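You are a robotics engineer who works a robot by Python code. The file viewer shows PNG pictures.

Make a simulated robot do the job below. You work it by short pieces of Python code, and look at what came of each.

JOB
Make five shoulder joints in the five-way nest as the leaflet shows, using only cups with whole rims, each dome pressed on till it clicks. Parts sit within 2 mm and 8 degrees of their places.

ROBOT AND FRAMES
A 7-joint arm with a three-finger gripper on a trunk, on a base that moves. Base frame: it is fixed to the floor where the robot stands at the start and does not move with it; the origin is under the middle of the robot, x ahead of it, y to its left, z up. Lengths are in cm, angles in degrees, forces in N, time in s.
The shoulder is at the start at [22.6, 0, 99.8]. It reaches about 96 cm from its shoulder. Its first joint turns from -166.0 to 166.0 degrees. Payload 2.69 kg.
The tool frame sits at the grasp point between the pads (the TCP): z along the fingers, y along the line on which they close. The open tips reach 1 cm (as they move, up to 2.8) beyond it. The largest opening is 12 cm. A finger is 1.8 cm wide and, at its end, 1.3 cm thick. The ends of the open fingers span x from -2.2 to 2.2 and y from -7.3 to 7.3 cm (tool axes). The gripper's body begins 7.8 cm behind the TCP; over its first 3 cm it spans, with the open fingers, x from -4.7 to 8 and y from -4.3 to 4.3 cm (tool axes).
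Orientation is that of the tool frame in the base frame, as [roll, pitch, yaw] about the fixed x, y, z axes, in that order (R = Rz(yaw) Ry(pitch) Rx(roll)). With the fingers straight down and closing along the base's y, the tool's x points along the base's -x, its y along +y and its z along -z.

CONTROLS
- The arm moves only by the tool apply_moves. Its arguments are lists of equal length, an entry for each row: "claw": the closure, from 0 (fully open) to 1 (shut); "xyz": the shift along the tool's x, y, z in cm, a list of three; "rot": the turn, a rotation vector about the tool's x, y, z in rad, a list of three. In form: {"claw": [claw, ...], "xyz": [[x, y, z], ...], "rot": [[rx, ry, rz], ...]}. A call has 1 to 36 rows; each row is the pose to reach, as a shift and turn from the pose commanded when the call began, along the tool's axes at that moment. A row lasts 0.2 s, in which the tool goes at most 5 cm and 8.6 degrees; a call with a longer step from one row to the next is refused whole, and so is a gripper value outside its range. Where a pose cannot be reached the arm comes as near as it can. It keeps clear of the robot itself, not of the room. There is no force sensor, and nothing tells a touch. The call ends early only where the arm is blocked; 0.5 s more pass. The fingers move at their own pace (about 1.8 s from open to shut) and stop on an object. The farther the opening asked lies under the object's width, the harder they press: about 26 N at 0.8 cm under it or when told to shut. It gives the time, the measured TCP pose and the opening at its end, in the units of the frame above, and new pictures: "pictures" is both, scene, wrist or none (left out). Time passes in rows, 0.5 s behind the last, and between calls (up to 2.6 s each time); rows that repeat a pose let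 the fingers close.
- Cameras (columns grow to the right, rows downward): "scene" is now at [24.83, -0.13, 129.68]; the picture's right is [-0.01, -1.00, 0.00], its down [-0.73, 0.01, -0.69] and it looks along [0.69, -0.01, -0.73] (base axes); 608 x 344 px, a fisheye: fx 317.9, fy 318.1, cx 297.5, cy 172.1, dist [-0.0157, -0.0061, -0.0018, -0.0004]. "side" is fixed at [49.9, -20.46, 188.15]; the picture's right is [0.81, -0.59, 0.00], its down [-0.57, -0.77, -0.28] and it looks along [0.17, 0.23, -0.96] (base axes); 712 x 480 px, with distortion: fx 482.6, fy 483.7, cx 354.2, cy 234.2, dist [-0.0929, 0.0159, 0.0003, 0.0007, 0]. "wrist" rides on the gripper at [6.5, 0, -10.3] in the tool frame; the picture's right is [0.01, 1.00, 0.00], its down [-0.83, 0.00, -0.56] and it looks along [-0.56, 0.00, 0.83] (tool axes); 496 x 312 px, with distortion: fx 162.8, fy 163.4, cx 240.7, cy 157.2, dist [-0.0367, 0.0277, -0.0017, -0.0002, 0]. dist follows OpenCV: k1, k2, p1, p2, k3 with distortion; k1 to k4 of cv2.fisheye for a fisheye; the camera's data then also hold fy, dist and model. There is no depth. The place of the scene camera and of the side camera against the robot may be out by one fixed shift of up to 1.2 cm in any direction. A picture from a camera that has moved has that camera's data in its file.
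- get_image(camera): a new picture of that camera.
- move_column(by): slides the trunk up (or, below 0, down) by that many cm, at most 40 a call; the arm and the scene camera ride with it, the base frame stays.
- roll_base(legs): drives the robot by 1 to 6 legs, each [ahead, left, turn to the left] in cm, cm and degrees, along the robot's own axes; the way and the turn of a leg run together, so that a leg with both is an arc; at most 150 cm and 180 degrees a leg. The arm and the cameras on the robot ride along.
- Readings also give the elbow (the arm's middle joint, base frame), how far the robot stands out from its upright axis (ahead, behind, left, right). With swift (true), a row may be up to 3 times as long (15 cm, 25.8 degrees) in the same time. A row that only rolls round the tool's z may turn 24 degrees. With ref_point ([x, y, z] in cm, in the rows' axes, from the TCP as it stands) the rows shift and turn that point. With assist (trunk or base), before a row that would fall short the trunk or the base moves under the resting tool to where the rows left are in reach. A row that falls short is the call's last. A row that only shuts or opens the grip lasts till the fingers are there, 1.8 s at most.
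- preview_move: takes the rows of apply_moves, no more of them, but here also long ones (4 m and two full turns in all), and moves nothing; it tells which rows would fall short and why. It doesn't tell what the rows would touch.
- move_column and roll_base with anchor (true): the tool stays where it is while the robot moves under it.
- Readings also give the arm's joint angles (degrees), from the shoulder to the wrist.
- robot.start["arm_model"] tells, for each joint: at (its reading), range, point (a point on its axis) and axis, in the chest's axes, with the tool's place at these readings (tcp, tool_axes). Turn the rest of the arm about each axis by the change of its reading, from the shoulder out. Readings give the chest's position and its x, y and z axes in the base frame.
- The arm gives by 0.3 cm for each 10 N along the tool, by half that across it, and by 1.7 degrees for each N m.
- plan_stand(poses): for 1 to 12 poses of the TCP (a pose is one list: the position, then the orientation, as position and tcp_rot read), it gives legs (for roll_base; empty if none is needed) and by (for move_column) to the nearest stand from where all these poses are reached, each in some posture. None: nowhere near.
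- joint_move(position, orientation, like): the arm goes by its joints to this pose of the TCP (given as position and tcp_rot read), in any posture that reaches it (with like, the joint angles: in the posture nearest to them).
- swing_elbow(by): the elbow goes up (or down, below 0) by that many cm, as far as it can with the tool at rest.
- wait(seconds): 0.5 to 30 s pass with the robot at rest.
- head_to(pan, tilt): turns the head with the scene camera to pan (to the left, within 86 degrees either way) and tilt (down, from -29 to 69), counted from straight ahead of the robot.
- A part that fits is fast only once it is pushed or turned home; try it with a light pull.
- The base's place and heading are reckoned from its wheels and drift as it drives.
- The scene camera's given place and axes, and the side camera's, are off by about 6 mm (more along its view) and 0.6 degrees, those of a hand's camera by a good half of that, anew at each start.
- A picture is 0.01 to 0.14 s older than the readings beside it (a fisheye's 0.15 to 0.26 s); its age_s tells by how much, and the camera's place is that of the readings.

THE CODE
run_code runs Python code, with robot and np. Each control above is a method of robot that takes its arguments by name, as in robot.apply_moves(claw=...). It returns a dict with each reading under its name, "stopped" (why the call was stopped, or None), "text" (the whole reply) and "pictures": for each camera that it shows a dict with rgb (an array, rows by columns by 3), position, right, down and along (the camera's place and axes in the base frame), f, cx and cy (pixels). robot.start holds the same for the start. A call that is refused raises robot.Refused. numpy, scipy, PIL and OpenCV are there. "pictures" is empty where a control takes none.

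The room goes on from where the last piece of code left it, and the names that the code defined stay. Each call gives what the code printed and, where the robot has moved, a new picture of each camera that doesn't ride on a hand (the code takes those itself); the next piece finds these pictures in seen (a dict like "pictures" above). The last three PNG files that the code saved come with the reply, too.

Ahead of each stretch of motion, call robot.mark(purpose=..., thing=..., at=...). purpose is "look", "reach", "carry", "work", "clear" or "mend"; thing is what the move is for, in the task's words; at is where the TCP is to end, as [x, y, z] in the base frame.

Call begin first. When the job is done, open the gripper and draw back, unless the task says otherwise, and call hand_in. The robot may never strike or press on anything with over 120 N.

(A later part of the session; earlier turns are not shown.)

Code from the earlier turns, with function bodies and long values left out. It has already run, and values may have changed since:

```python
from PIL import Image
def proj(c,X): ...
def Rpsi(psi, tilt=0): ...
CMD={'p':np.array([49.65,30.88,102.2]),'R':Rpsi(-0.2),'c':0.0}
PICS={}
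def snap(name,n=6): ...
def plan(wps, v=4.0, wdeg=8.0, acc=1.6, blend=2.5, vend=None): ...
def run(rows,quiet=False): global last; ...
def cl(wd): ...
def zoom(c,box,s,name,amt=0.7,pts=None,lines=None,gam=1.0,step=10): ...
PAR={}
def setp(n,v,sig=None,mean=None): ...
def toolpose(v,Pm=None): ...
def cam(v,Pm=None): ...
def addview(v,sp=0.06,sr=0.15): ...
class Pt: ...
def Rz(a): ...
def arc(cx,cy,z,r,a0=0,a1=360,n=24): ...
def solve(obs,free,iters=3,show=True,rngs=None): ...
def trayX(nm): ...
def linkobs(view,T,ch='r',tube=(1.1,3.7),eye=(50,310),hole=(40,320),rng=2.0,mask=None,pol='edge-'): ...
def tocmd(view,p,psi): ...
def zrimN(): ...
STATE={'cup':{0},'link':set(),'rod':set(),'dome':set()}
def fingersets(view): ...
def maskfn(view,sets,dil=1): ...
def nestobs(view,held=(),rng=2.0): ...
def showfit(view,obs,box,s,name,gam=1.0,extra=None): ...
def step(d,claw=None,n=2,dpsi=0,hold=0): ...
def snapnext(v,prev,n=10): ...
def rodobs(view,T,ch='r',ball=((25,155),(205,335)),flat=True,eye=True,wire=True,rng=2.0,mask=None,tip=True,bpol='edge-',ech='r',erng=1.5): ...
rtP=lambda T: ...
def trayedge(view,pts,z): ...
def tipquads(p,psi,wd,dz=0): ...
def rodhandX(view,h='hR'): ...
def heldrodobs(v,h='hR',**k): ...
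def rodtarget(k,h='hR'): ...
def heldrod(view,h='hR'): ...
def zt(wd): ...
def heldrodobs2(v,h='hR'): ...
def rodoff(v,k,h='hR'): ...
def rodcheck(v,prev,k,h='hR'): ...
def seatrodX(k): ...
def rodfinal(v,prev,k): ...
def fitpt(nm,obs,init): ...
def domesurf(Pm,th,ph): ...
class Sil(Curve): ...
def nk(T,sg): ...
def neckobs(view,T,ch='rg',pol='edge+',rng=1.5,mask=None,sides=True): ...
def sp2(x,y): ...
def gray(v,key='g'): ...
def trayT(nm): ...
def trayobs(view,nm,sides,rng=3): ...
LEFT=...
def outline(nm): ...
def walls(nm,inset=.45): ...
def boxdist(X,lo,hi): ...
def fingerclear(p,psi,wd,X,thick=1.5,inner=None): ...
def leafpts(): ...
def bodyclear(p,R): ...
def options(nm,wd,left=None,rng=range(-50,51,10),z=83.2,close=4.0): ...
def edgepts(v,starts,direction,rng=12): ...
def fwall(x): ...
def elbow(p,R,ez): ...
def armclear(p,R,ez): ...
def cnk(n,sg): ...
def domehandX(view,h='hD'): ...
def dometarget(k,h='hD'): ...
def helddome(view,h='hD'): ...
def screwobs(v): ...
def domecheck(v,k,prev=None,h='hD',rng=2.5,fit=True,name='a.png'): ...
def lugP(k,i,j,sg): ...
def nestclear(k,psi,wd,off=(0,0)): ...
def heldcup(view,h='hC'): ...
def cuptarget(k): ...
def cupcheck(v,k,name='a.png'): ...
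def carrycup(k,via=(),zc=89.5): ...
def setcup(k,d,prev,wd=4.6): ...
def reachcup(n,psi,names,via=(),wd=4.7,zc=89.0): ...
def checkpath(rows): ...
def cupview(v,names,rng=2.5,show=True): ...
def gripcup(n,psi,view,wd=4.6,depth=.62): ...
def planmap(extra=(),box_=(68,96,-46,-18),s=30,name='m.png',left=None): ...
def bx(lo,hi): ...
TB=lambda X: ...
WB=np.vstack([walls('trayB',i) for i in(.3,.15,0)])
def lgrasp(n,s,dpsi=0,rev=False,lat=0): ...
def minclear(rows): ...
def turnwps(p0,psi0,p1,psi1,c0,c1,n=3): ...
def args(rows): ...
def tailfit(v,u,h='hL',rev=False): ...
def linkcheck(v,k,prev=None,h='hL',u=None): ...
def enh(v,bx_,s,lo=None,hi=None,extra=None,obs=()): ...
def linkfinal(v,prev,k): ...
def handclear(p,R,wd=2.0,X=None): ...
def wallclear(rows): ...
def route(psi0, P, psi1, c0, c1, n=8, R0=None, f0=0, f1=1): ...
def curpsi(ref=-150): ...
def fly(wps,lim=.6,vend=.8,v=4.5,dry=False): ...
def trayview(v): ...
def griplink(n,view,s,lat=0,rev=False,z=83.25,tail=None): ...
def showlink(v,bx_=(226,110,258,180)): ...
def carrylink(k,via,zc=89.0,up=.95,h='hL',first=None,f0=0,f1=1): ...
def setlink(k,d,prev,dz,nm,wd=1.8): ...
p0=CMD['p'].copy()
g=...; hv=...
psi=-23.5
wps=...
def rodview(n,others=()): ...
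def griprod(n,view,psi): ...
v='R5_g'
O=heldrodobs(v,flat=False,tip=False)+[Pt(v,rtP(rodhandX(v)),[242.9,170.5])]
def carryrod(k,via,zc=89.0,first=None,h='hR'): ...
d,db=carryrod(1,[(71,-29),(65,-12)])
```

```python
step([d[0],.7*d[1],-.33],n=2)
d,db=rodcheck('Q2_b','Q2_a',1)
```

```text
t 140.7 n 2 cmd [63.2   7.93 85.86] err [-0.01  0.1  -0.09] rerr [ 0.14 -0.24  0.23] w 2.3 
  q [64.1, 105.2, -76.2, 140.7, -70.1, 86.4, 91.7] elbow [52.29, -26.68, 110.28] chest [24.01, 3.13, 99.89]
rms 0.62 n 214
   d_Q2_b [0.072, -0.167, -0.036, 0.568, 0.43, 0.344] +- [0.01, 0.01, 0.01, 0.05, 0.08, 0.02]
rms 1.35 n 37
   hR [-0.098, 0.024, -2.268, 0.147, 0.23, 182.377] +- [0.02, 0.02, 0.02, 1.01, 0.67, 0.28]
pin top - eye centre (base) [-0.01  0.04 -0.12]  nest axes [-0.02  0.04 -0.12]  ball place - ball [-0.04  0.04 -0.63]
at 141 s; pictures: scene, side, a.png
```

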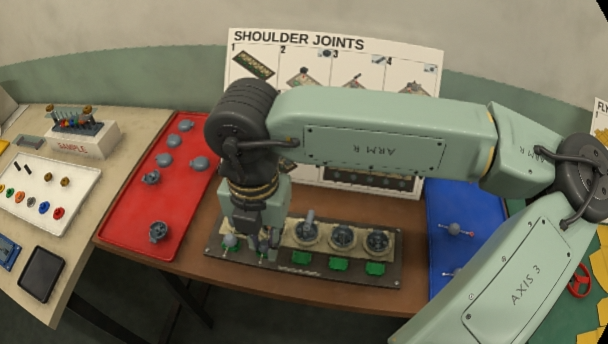

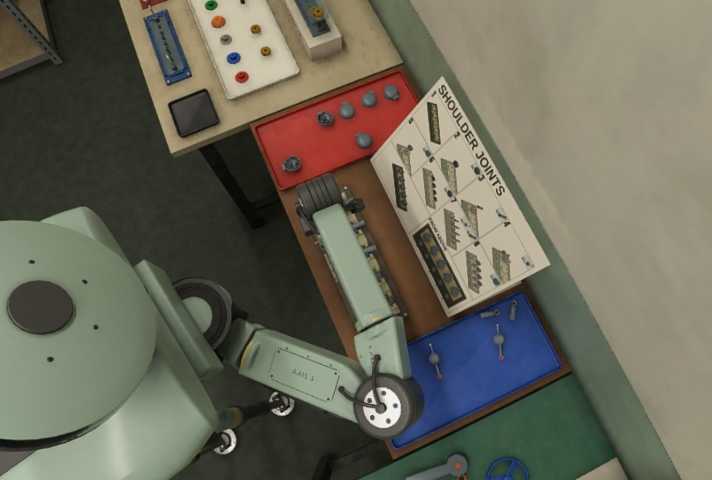

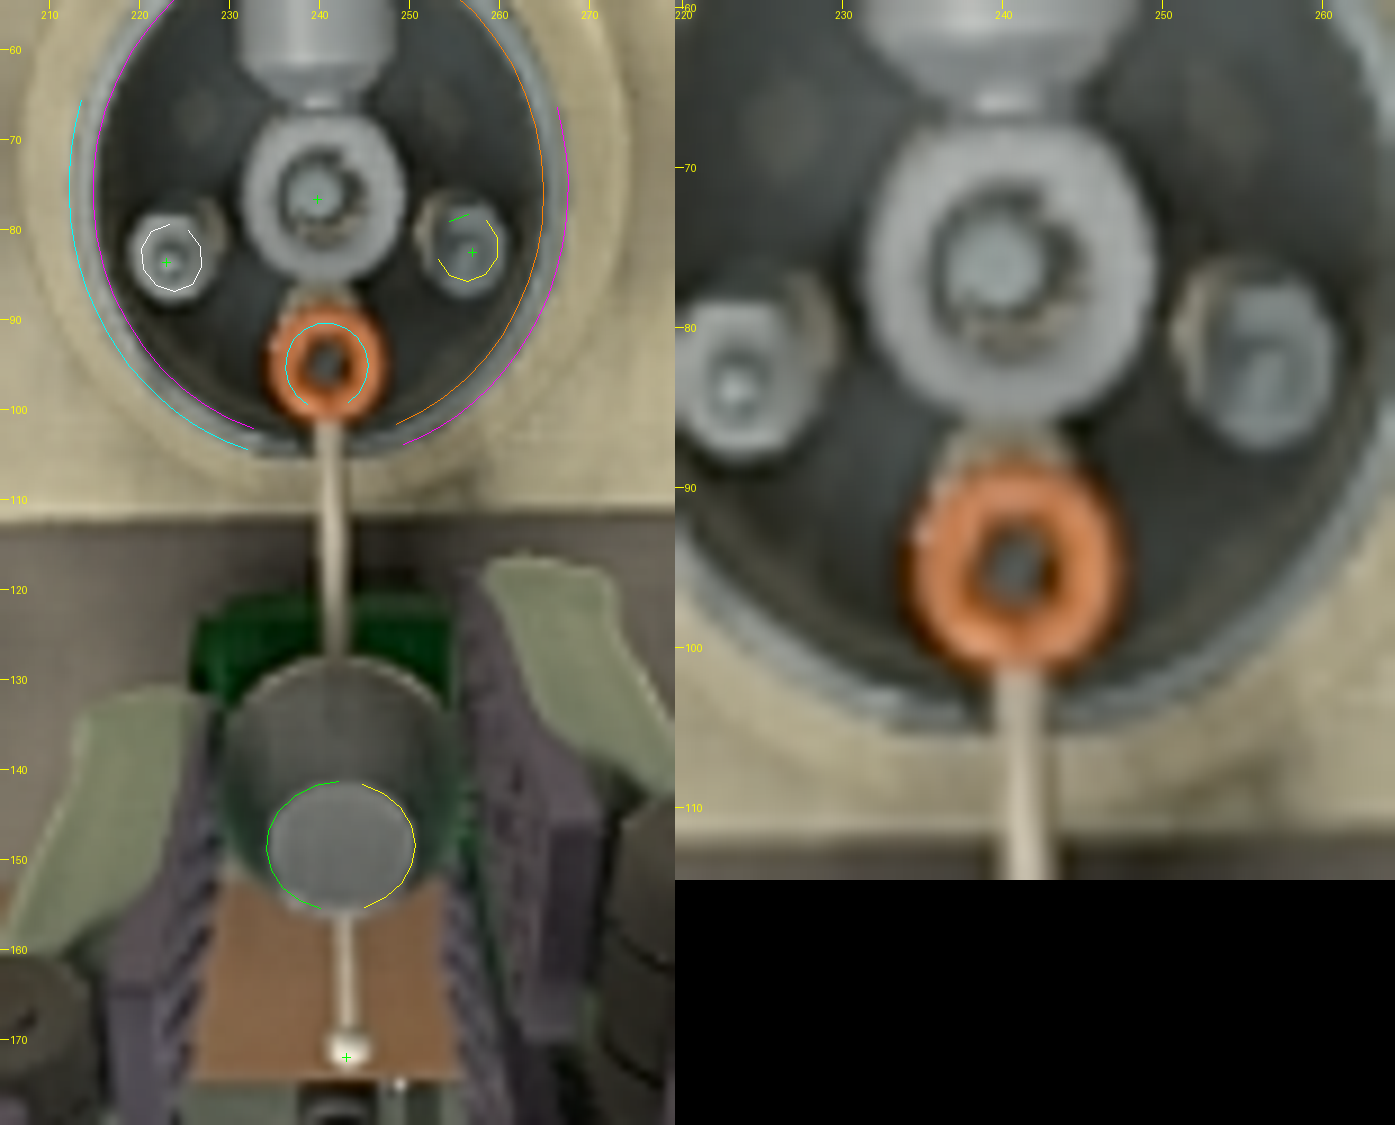

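```python
def setrod(k,d,prev,dz,wd=3.2):
    p=CMD['p']+[d[0],d[1],0]; R=CMD['R']; cg=CMD['c']; nm='Q%d'%(k+1)
    run([(p+[0,0,-dz*f],R,cg) for f in(.2,.6,1)])
    h0=PAR['hR'].copy(); d,db=rodcheck(nm+'_c',prev,k); Image.open('a.png').save('c.png')
    assert np.hypot(*d[:2])<.13 and d[2]>.25 and abs(PAR['hR'][4]-h0[4])<2.5
    robot.mark(purpose='clear',thing='ball rod',at=[float(x) for x in CMD['p']])
    run([(CMD['p'],CMD['R'],cl(wd))]); STATE['rod'].add(k)
    setp('sr%d'%k,[0,0,.1,0,0,0],[.15,.15,.15,3,3,3]); rodfinal(nm+'_o',nm+'_c',k)
setrod(1,d*[.7,1,1],'Q2_b',.55)
```

```text
t 141.7 n 3 cmd [63.19  7.98 85.31] err [-0.18  0.12  0.  ] rerr [ 0.14 -0.24  0.23] w 2.3 
  q [63.8, 105.0, -77.0, 141.0, -70.7, 86.0, 92.2] elbow [52.2, -26.31, 110.0] chest [24.01, 3.14, 99.89]
rms 1.03 n 211
   d_Q2_c [0.027, -0.095, 0.079, 0.771, 0.873, 0.198] +- [0.01, 0.0, 0.01, 0.05, 0.08, 0.03]
rms 1.41 n 37
   hR [-0.102, 0.027, -2.264, 0.157, 0.114, 182.364] +- [0.02, 0.02, 0.02, 1.01, 0.67, 0.28]
pin top - eye centre (base) [ 0.06 -0.07  0.34]  nest axes [ 0.07 -0.05  0.34]  ball place - ball [ 0.05 -0.06 -0.2 ]
t 142.3 n 1 cmd [63.19  7.98 85.31] err [-0.17  0.12  0.01] rerr [ 0.14 -0.24  0.23] w 3.21 
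  q [63.8, 105.0, -77.0, 141.0, -70.8, 86.0, 92.2] elbow [52.2, -26.31, 110.0] chest [24.01, 3.14, 99.89]
rms 0.59 n 214
   d_Q2_o [-0.008, -0.084, 0.074, 0.738, 0.597, 0.308] +- [0.01, 0.01, 0.01, 0.07, 0.09, 0.03]
   seat1 [-0.051, 0.052, 0.006, -0.04, 0.735, -0.465] +- [0.01, 0.01, 0.02, 0.73, 0.73, 0.44]
rms 1.37 n 86
   sr1 [-0.052, 0.085, 0.212, 1.071, 0.432, 0.235] +- [0.02, 0.02, 0.04, 1.26, 0.85, 0.33]
   sl1 [-0.008, -0.048, 0.128, 1.655, -4.101, 1.378] +- [0.01, 0.01, 0.08, 2.63, 1.83, 0.2]
at 142 s; pictures: scene, side, c.png, a.png
```

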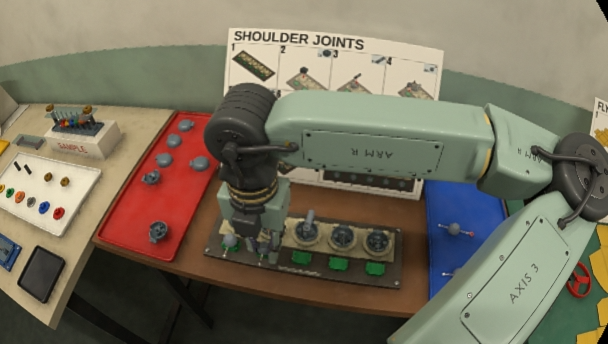

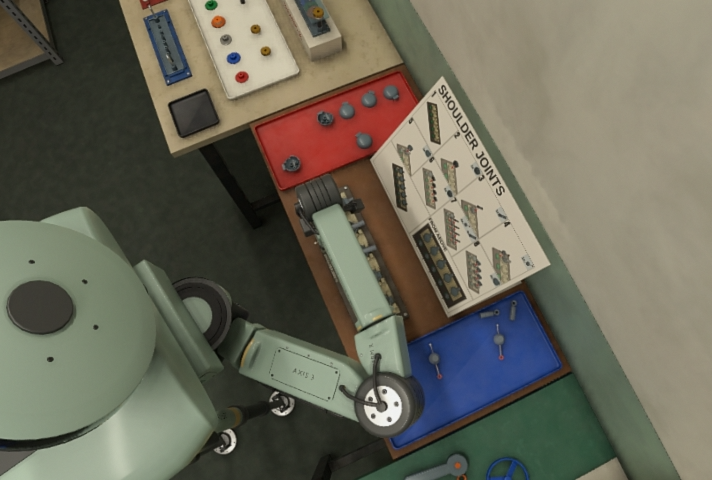

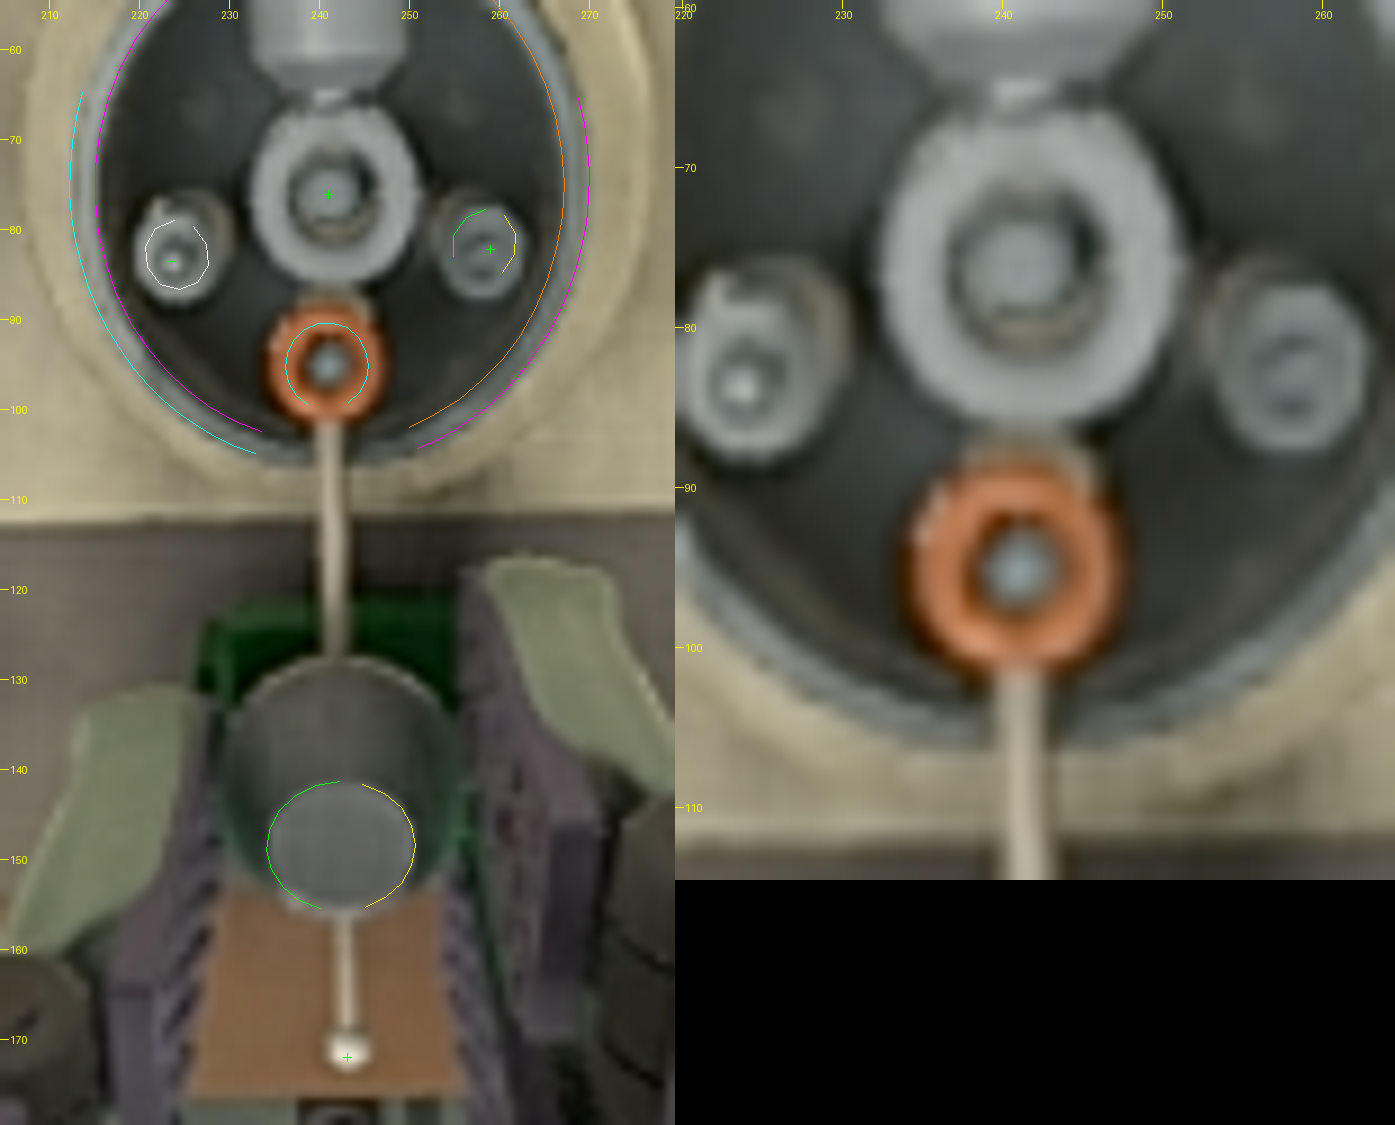

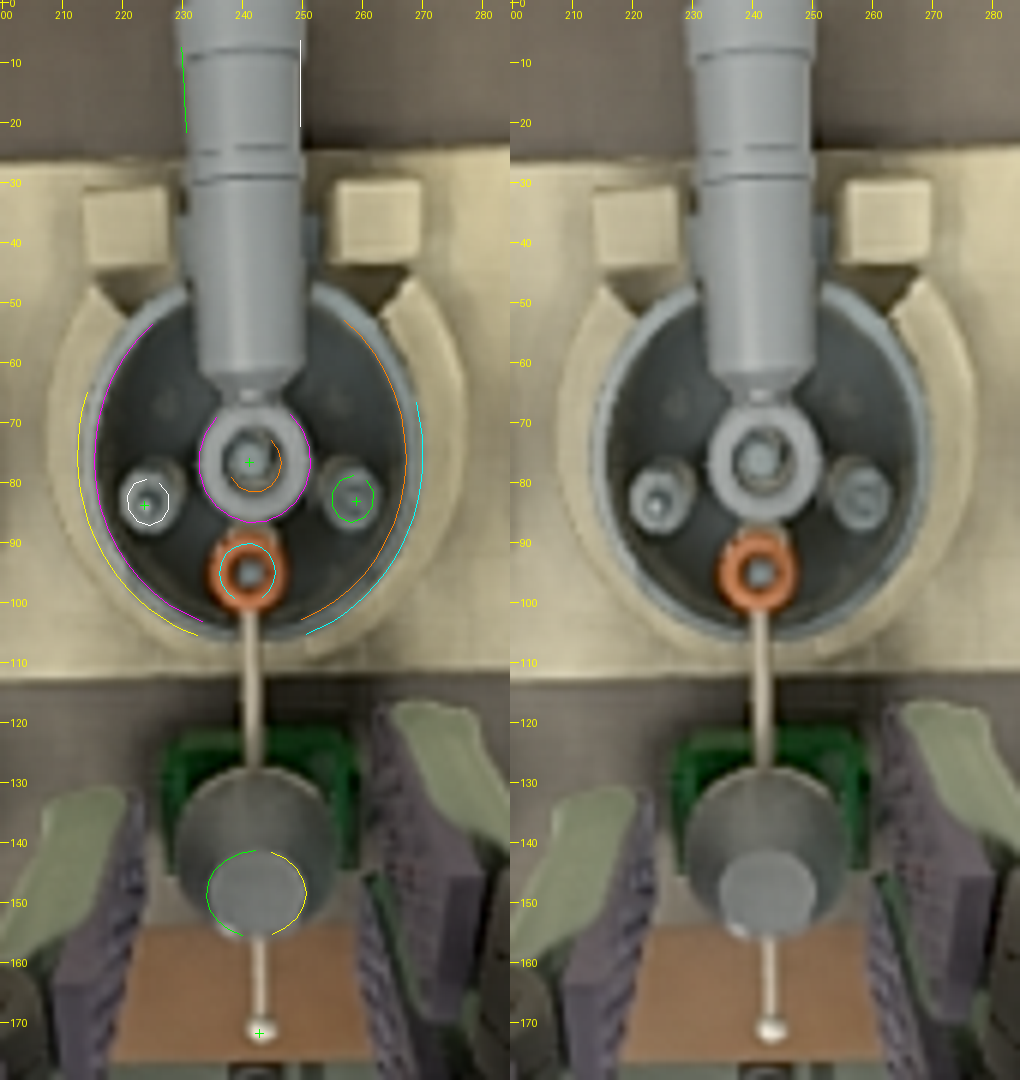

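```python
VS=['P2_h','P2_o','P3_h','P3_o','P4_h','K2_a','K3_a','Q2_a','Q1_d','M1_h']
ims=[]
for v in VS:
    c=cam(v); T=seatrodX(0); ex=[T(PAR,arc(0,0,PAR['ball'][1]+1.038,.665,n=24)),T(PAR,arc(-3.2,0,PAR['ball'][1],.25,n=12))]
    uv=proj(c,T(PAR,[[-1,0,1.15]]))[0]; print(v,uv)
    if 20<uv[0]<480 and -10<uv[1]<250:
        x0=int(uv[0]-40);y0=int(uv[1]-40); ims.append(showfit(v,[],(x0,y0,x0+80,y0+80),5,None,gam=.8,extra=ex))
W_=Image.new('RGB',(1600,400*((len(ims)+3)//4)))
for i,im in enumerate(ims): W_.paste(im,(400*(i%4),400*(i//4)))
W_.save('a.png')
```

```text
P2_h [227.2  203.03]
P2_o [227.44 211.19]
P3_h [122.82 182.65]
P3_o [118.34 188.45]
P4_h [ 83.51 192.81]
K2_a [331.4   51.41]
K3_a [416.12  49.33]
Q2_a [177.1  148.04]
Q1_d [242.21 154.35]
M1_h [263.01 187.12]
at 142 s; pictures: a.png
```

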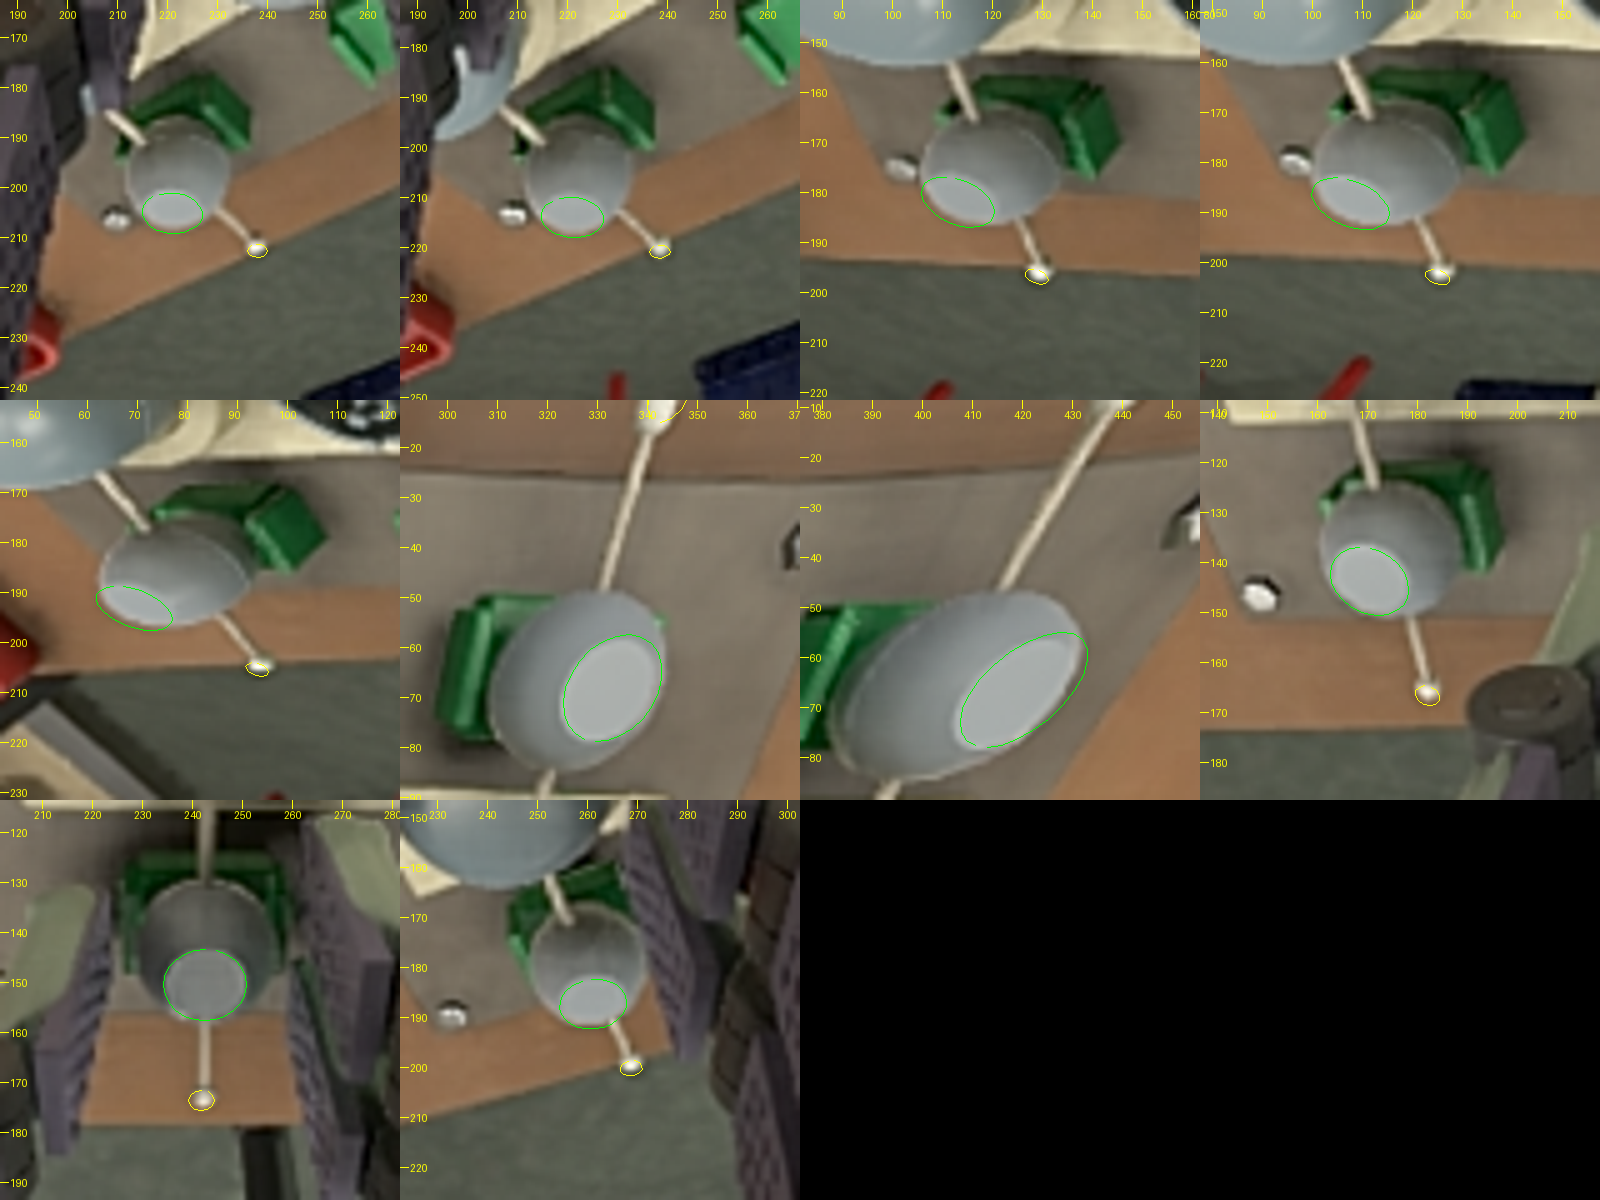

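```python
def reachrod(n,via,zc=89.0,dpsi=0):
    psi=PAR[n][2]-180+dpsi; psi-=360*round((psi+190)/360); g=np.r_[PAR[n][:2],83.68]; hv=np.r_[g[:2]+[-.12,.25],86.0]; p0=CMD['p'].copy()
    X=np.vstack([outline(m_) for m_ in LEFT if m_!=n]); print(psi,'nb %.2f wall %.2f'%(fingerclear(g,psi,3.2,X),fingerclear(g,psi,3.2,WB,1.35)))
    c0=CMD['c']; c1=c0 if abs(c0-cl(3.2))<.03 else cl(3.2)
    wps=route(curpsi(-175),[[p0[0],p0[1],zc-.5]]+[[a[0],a[1],zc] for a in via]+[[hv[0],hv[1],zc-.6]],psi,c0,c1)+[(hv,Rpsi(psi),c1)]
    robot.mark(purpose='reach',thing='ball rod',at=[float(x) for x in g]); fly(wps); return psi
psi=reachrod('R4',[(65,-14),(71,-29)])
rodview('R4',['L1','L2'])
zoom(PICS['R4_h'],(0,0,496,312),3,'b.png',gam=.8)
```

```text
-303.46027407480176 nb 2.72 wall 4.19
{'body': 4.6, 'back': 3.7, 'cam': 8.4, 'fing': 4.7, 'wrist': 5.4, 'drum': 6.4, 'arm': 7.6, 'bw': 7.9}
19 every row is in reach
t 146.4 n 19 cmd [ 80.22 -32.84  86.  ] err [-0.02 -0.01 -0.01] rerr [ 0.28  0.06 -0.04] w 3.21 
  q [79.1, 103.9, -91.8, 81.3, -75.7, 90.4, 125.4] elbow [43.98, -30.56, 108.5] chest [24.07, 2.93, 99.92]
[-0.01 -0.35 -0.15  0.01  0.11 -0.16]
rms 1.44 n 101
   d_R4_h [0.084, -0.365, -0.175, -0.174, -0.219, -0.277] +- [0.03, 0.04, 0.04, 0.22, 0.22, 0.2]
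   R4 [80.363, -33.134, -123.557] +- [0.03, 0.03, 0.26]
at 146 s; pictures: scene, side, a.png, b.png
```

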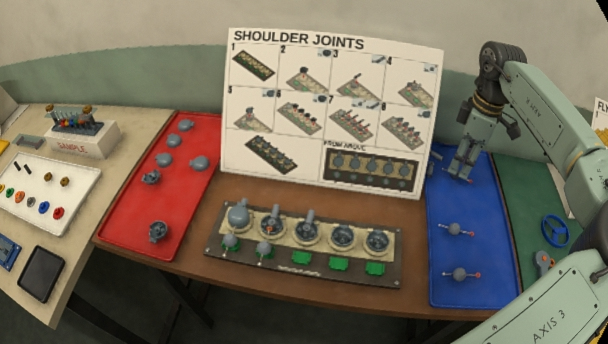

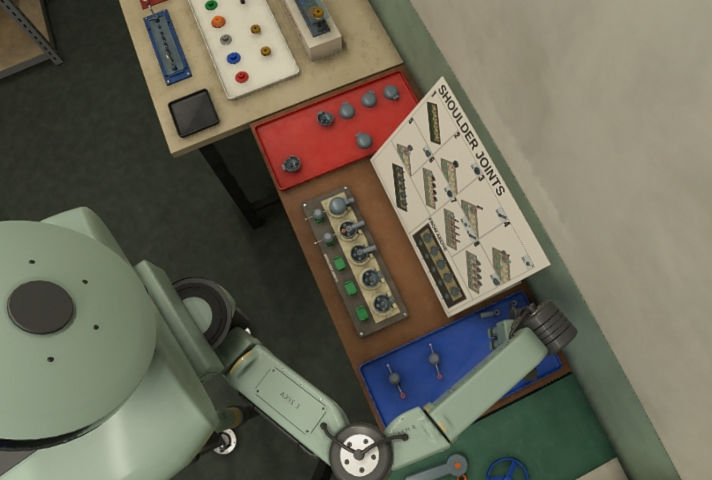

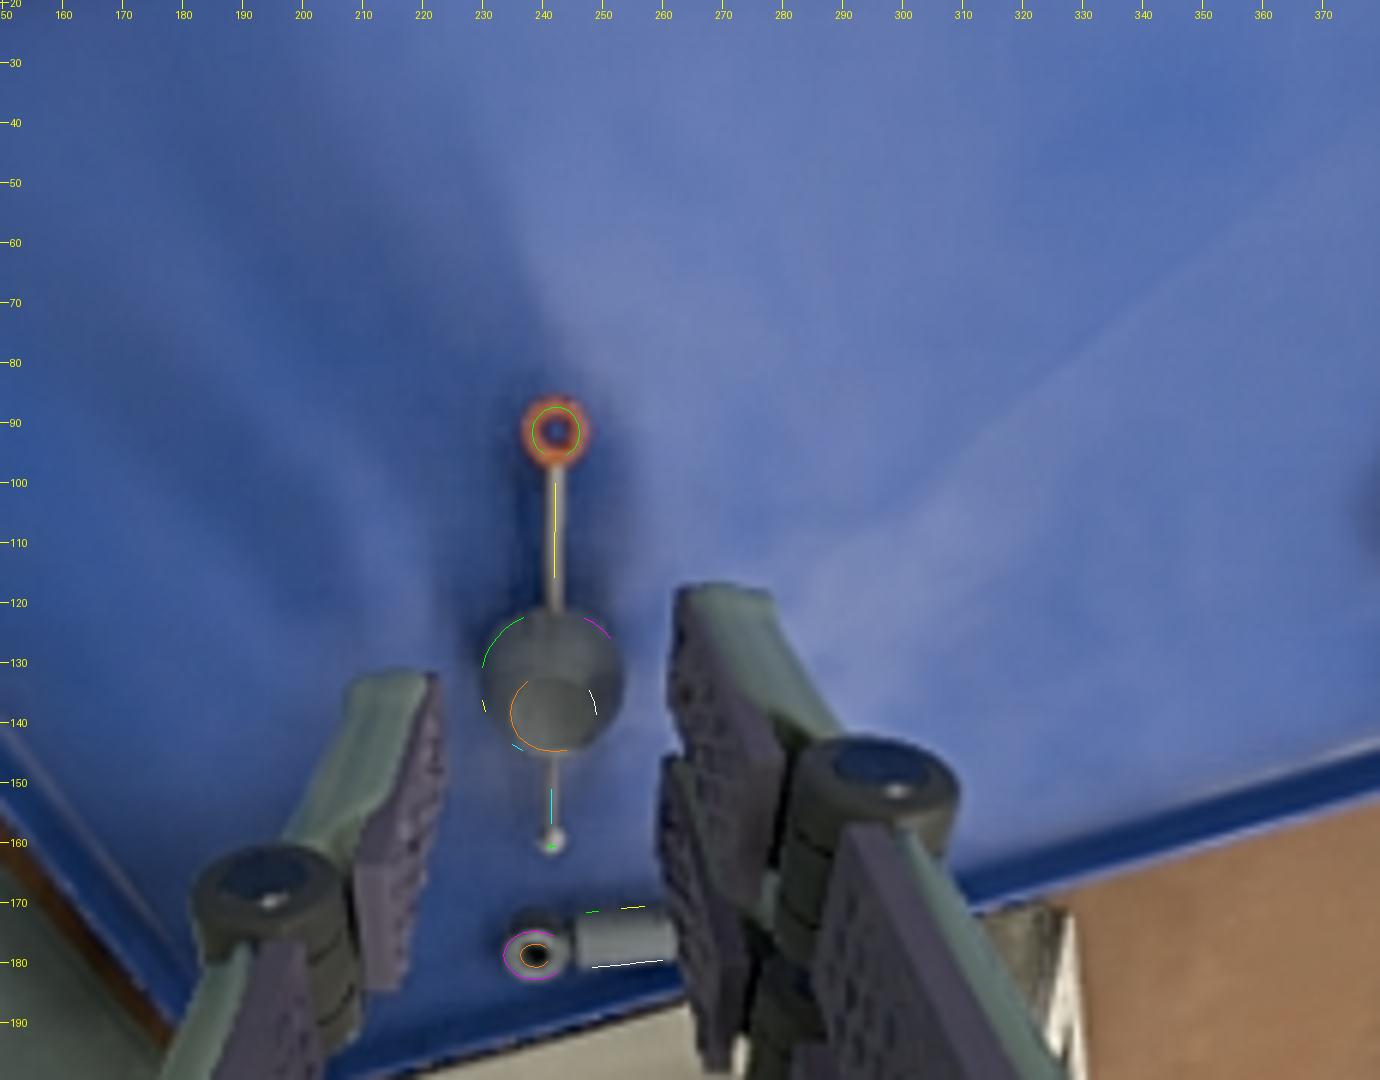

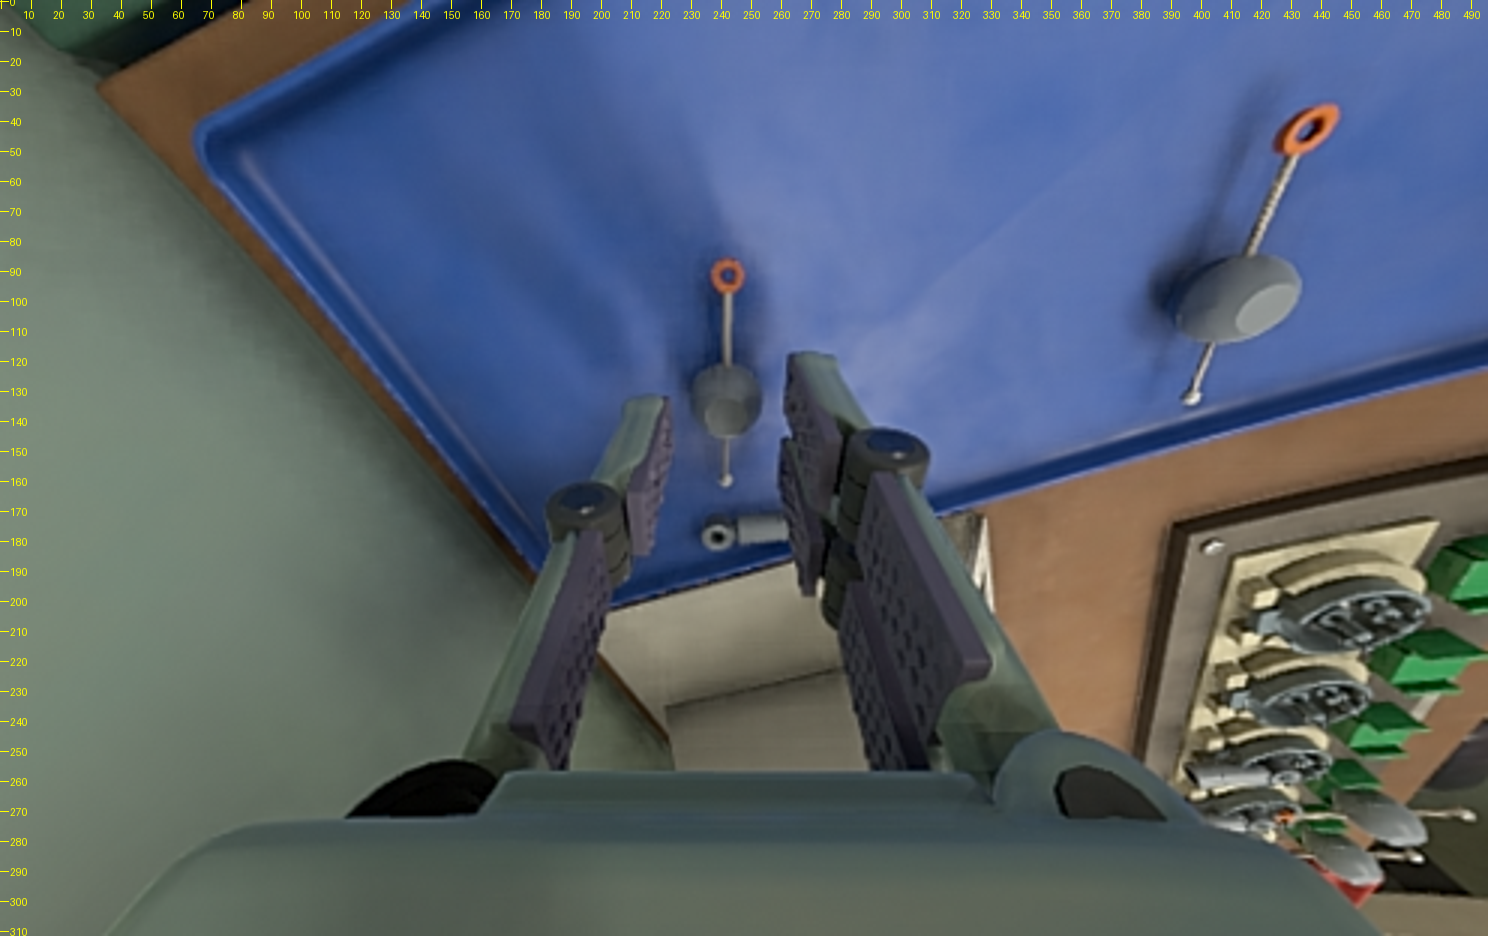

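```python
def griprod(n,view,psi):
    g=np.r_[PAR[n][:2],83.68]; pg,Rg=tocmd(view,g,psi); c=CMD['c']; print(g,pg)
    run(plan([(pg+[0,0,1.1],Rg,c),(pg,Rg,c)],v=1.3,acc=0.5,blend=.3)+[(pg,Rg,cl(1.6))])
    v=n+'_g'; snapnext(v,view,14); LEFT.discard(n); p,R=toolpose(v); print('TCP',p)
    setp('hR',[0,0.02,80.22+PAR['ball'][1]-p[2],0,0,(PAR[n][2]-psi)%360],[.12,.08,.03,1.5,1,3])
    O=heldrodobs(v,flat=False,tip=False); solve(O,['hR'],rngs=[3,2,1.5]); T=rodhandX(v)
    showfit(v,O,(205,75,280,185),9,'a.png',gam=.7,extra=[T(PAR,arc(0,0,2.19,.665,n=24)),T(PAR,arc(-3.2,0,1.15,.25,n=12))]); return v
griprod('R4','R4_h',psi)
```

```text
[ 80.36 -33.13  83.68] [ 80.28 -32.77  83.86]
t 148.7 n 6 cmd [ 80.28 -32.77  83.86] err [-0.01  0.12  0.01] rerr [0.28 0.06 0.28] w 2.36 
  q [79.0, 102.4, -93.2, 82.1, -77.0, 88.7, 125.4] elbow [44.13, -31.23, 107.54] chest [24.07, 2.93, 99.92]
TCP [ 80.41 -33.08  83.64]
rms 0.76 n 24
   hR [-0.121, 0.082, -2.269, -0.013, 0.122, 180.732] +- [0.02, 0.03, 0.03, 1.49, 0.97, 0.46]
at 149 s; pictures: scene, side, a.png
```

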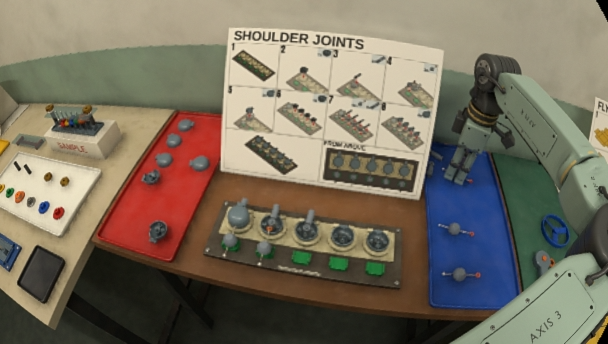

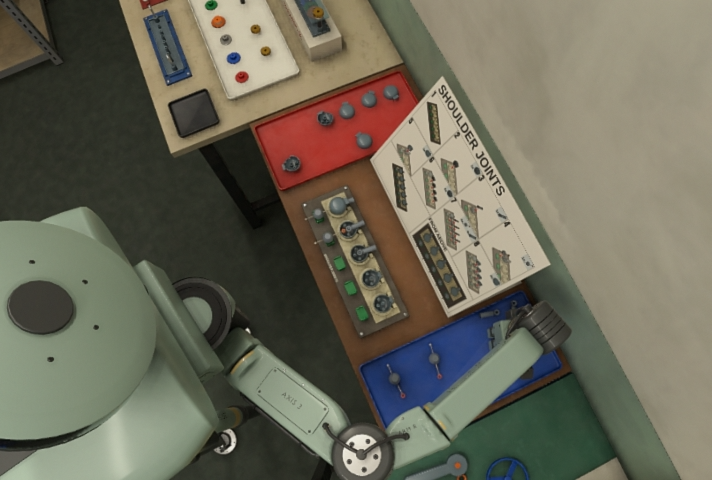

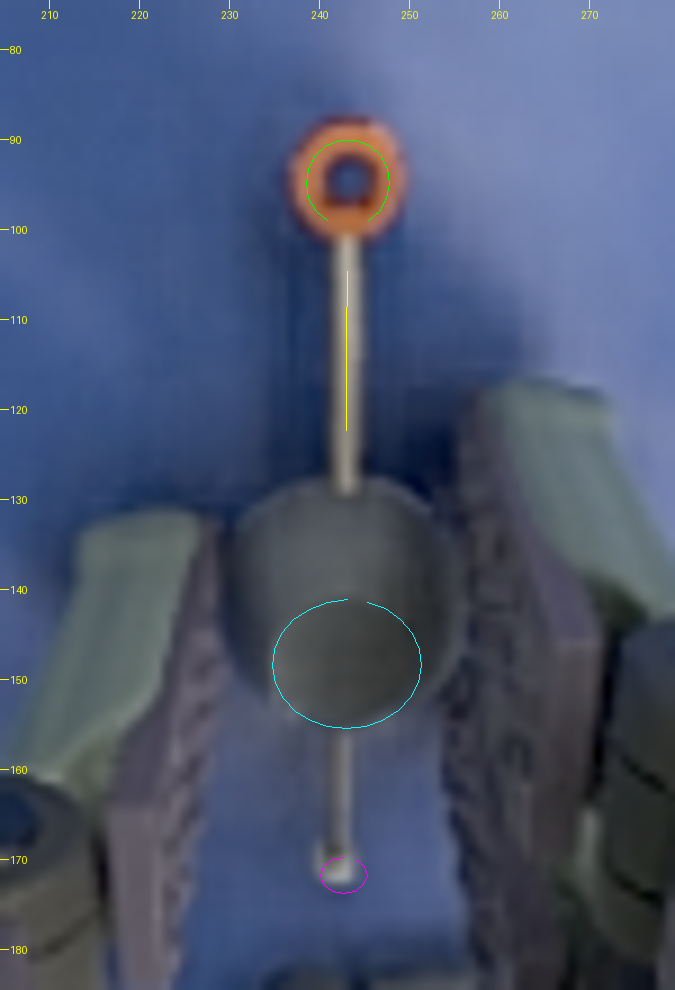

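```python
v='R4_g'; solve(heldrodobs(v,flat=False,tip=False)+[Pt(v,rtP(rodhandX(v)),[242.0,171.2])],['hR'])
d,db=carryrod(2,[(71,-29),(64.5,-13)])
```

```text
rms 0.77 n 26
   hR [-0.129, 0.062, -2.275, -0.04, -0.445, 180.386] +- [0.02, 0.02, 0.03, 1.49, 0.72, 0.32]
[61.9   1.9  86.15] -192.49384647873512
{'body': 4.2, 'back': 3.6, 'cam': 8.2, 'fing': 5.1, 'wrist': 5.1, 'drum': 5.8, 'arm': 7.0, 'bw': 7.8}
20 every row is in reach
t 153.2 n 20 cmd [61.88  1.99 86.15] err [0.01 0.02 0.04] rerr [ 0.27 -0.16  0.19] w 2.36 
  q [76.6, 102.9, -73.0, 143.1, -68.8, 89.2, 80.5] elbow [45.15, -30.35, 108.88] chest [24.07, 2.94, 99.64]
rms 0.78 n 230
   d_Q3_a [0.08, -0.022, 0.051, 0.319, 0.416, 0.169] +- [0.01, 0.01, 0.01, 0.04, 0.09, 0.02]
rms 0.89 n 37
   hR [-0.136, 0.03, -2.315, 0.035, -0.275, 179.926] +- [0.02, 0.02, 0.02, 1.01, 0.66, 0.27]
pin top - eye centre (base) [-0.06 -0.09 -0.5 ]  nest axes [-0.04 -0.1  -0.5 ]  ball place - ball [-0.01 -0.23 -0.96]
at 153 s; pictures: scene, side, a.png
```

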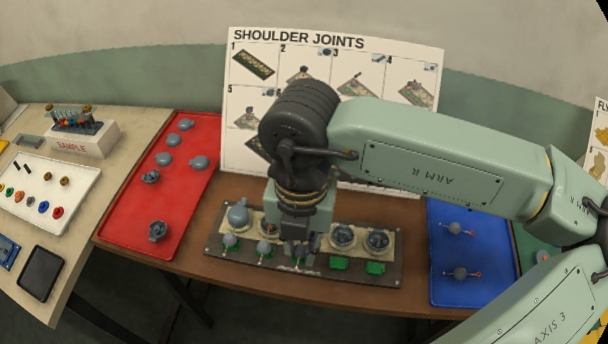

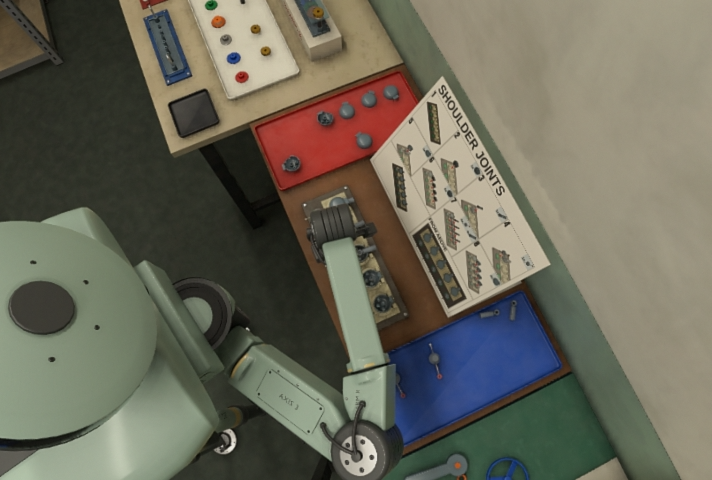

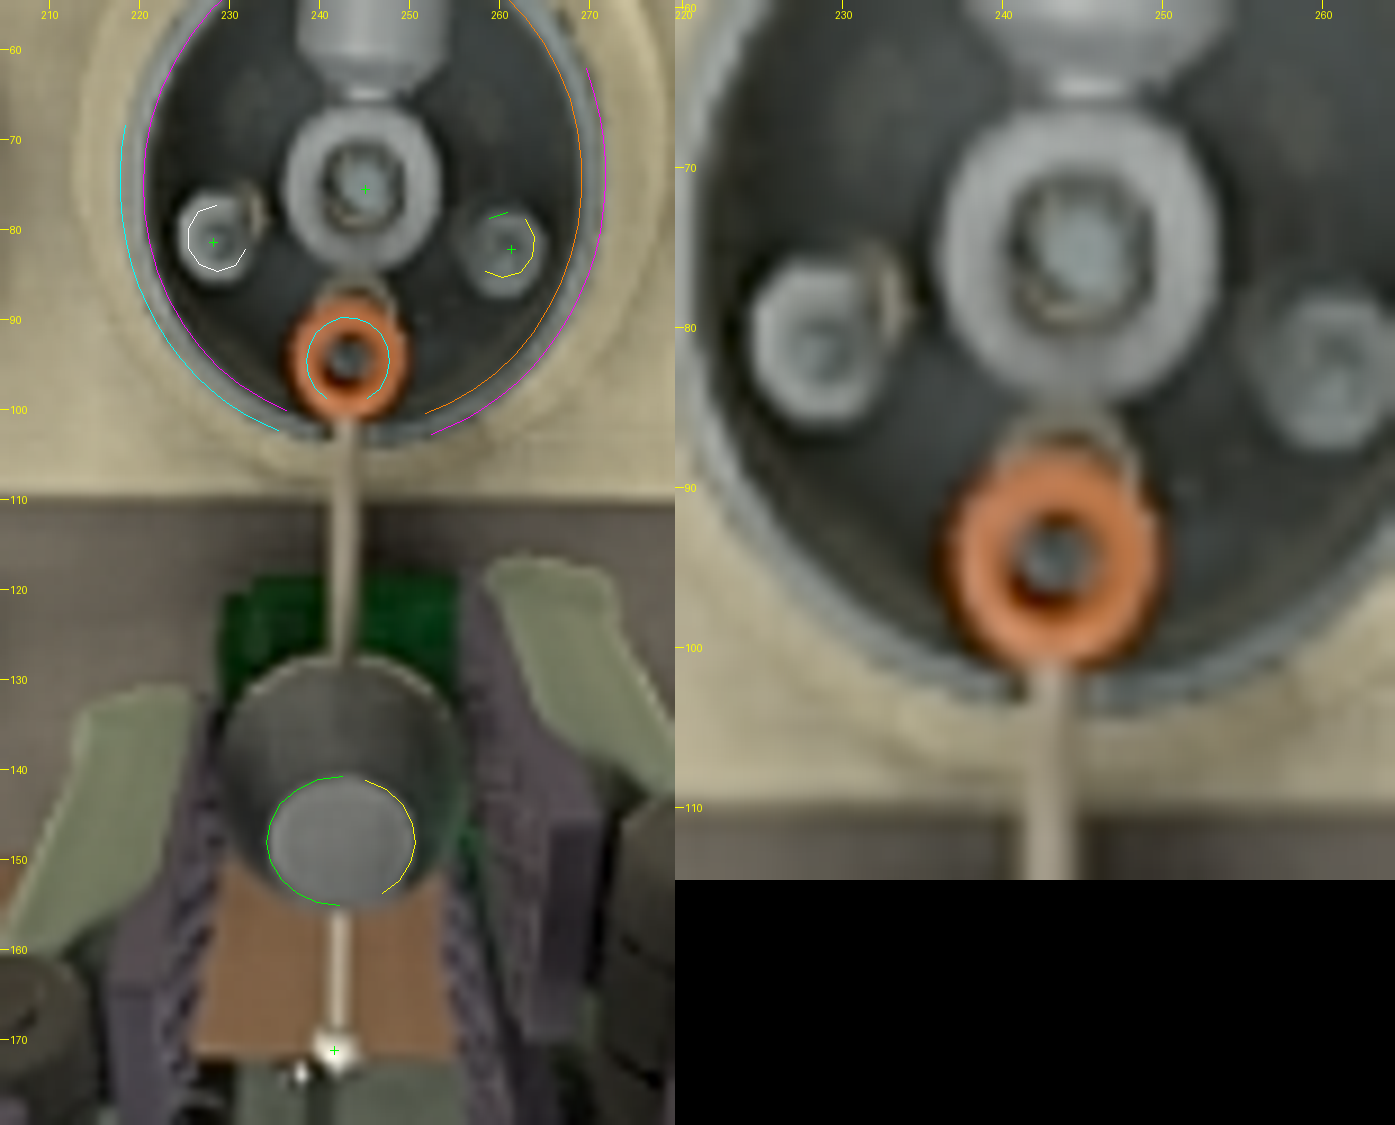

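```python
dy=Rz(PAR['nest'][2])@np.array([0,-.08,0])
step(np.r_[.6*d[0],.55*d[1],-.28]+dy,n=2,dpsi=1.15)
d,db=rodcheck('Q3_b','Q3_a',2)
```

```text
t 153.9 n 2 cmd [61.83  1.86 85.87] err [-0.09  0.11 -0.01] rerr [ 0.25 -0.26 -0.16] w 2.36 
  q [76.8, 102.6, -73.5, 143.3, -69.4, 89.2, 79.7] elbow [45.47, -30.34, 108.49] chest [24.08, 2.94, 99.64]
rms 0.85 n 233
   d_Q3_b [0.108, -0.006, 0.025, 0.336, 0.464, -0.19] +- [0.01, 0.0, 0.01, 0.04, 0.07, 0.02]
rms 0.93 n 38
   hR [-0.14, 0.027, -2.308, 0.161, -0.405, 179.961] +- [0.02, 0.02, 0.02, 1.0, 0.65, 0.27]
pin top - eye centre (base) [-0.05 -0.04 -0.21]  nest axes [-0.04 -0.05 -0.21]  ball place - ball [-0.02 -0.12 -0.66]
at 154 s; pictures: scene, side, a.png
```

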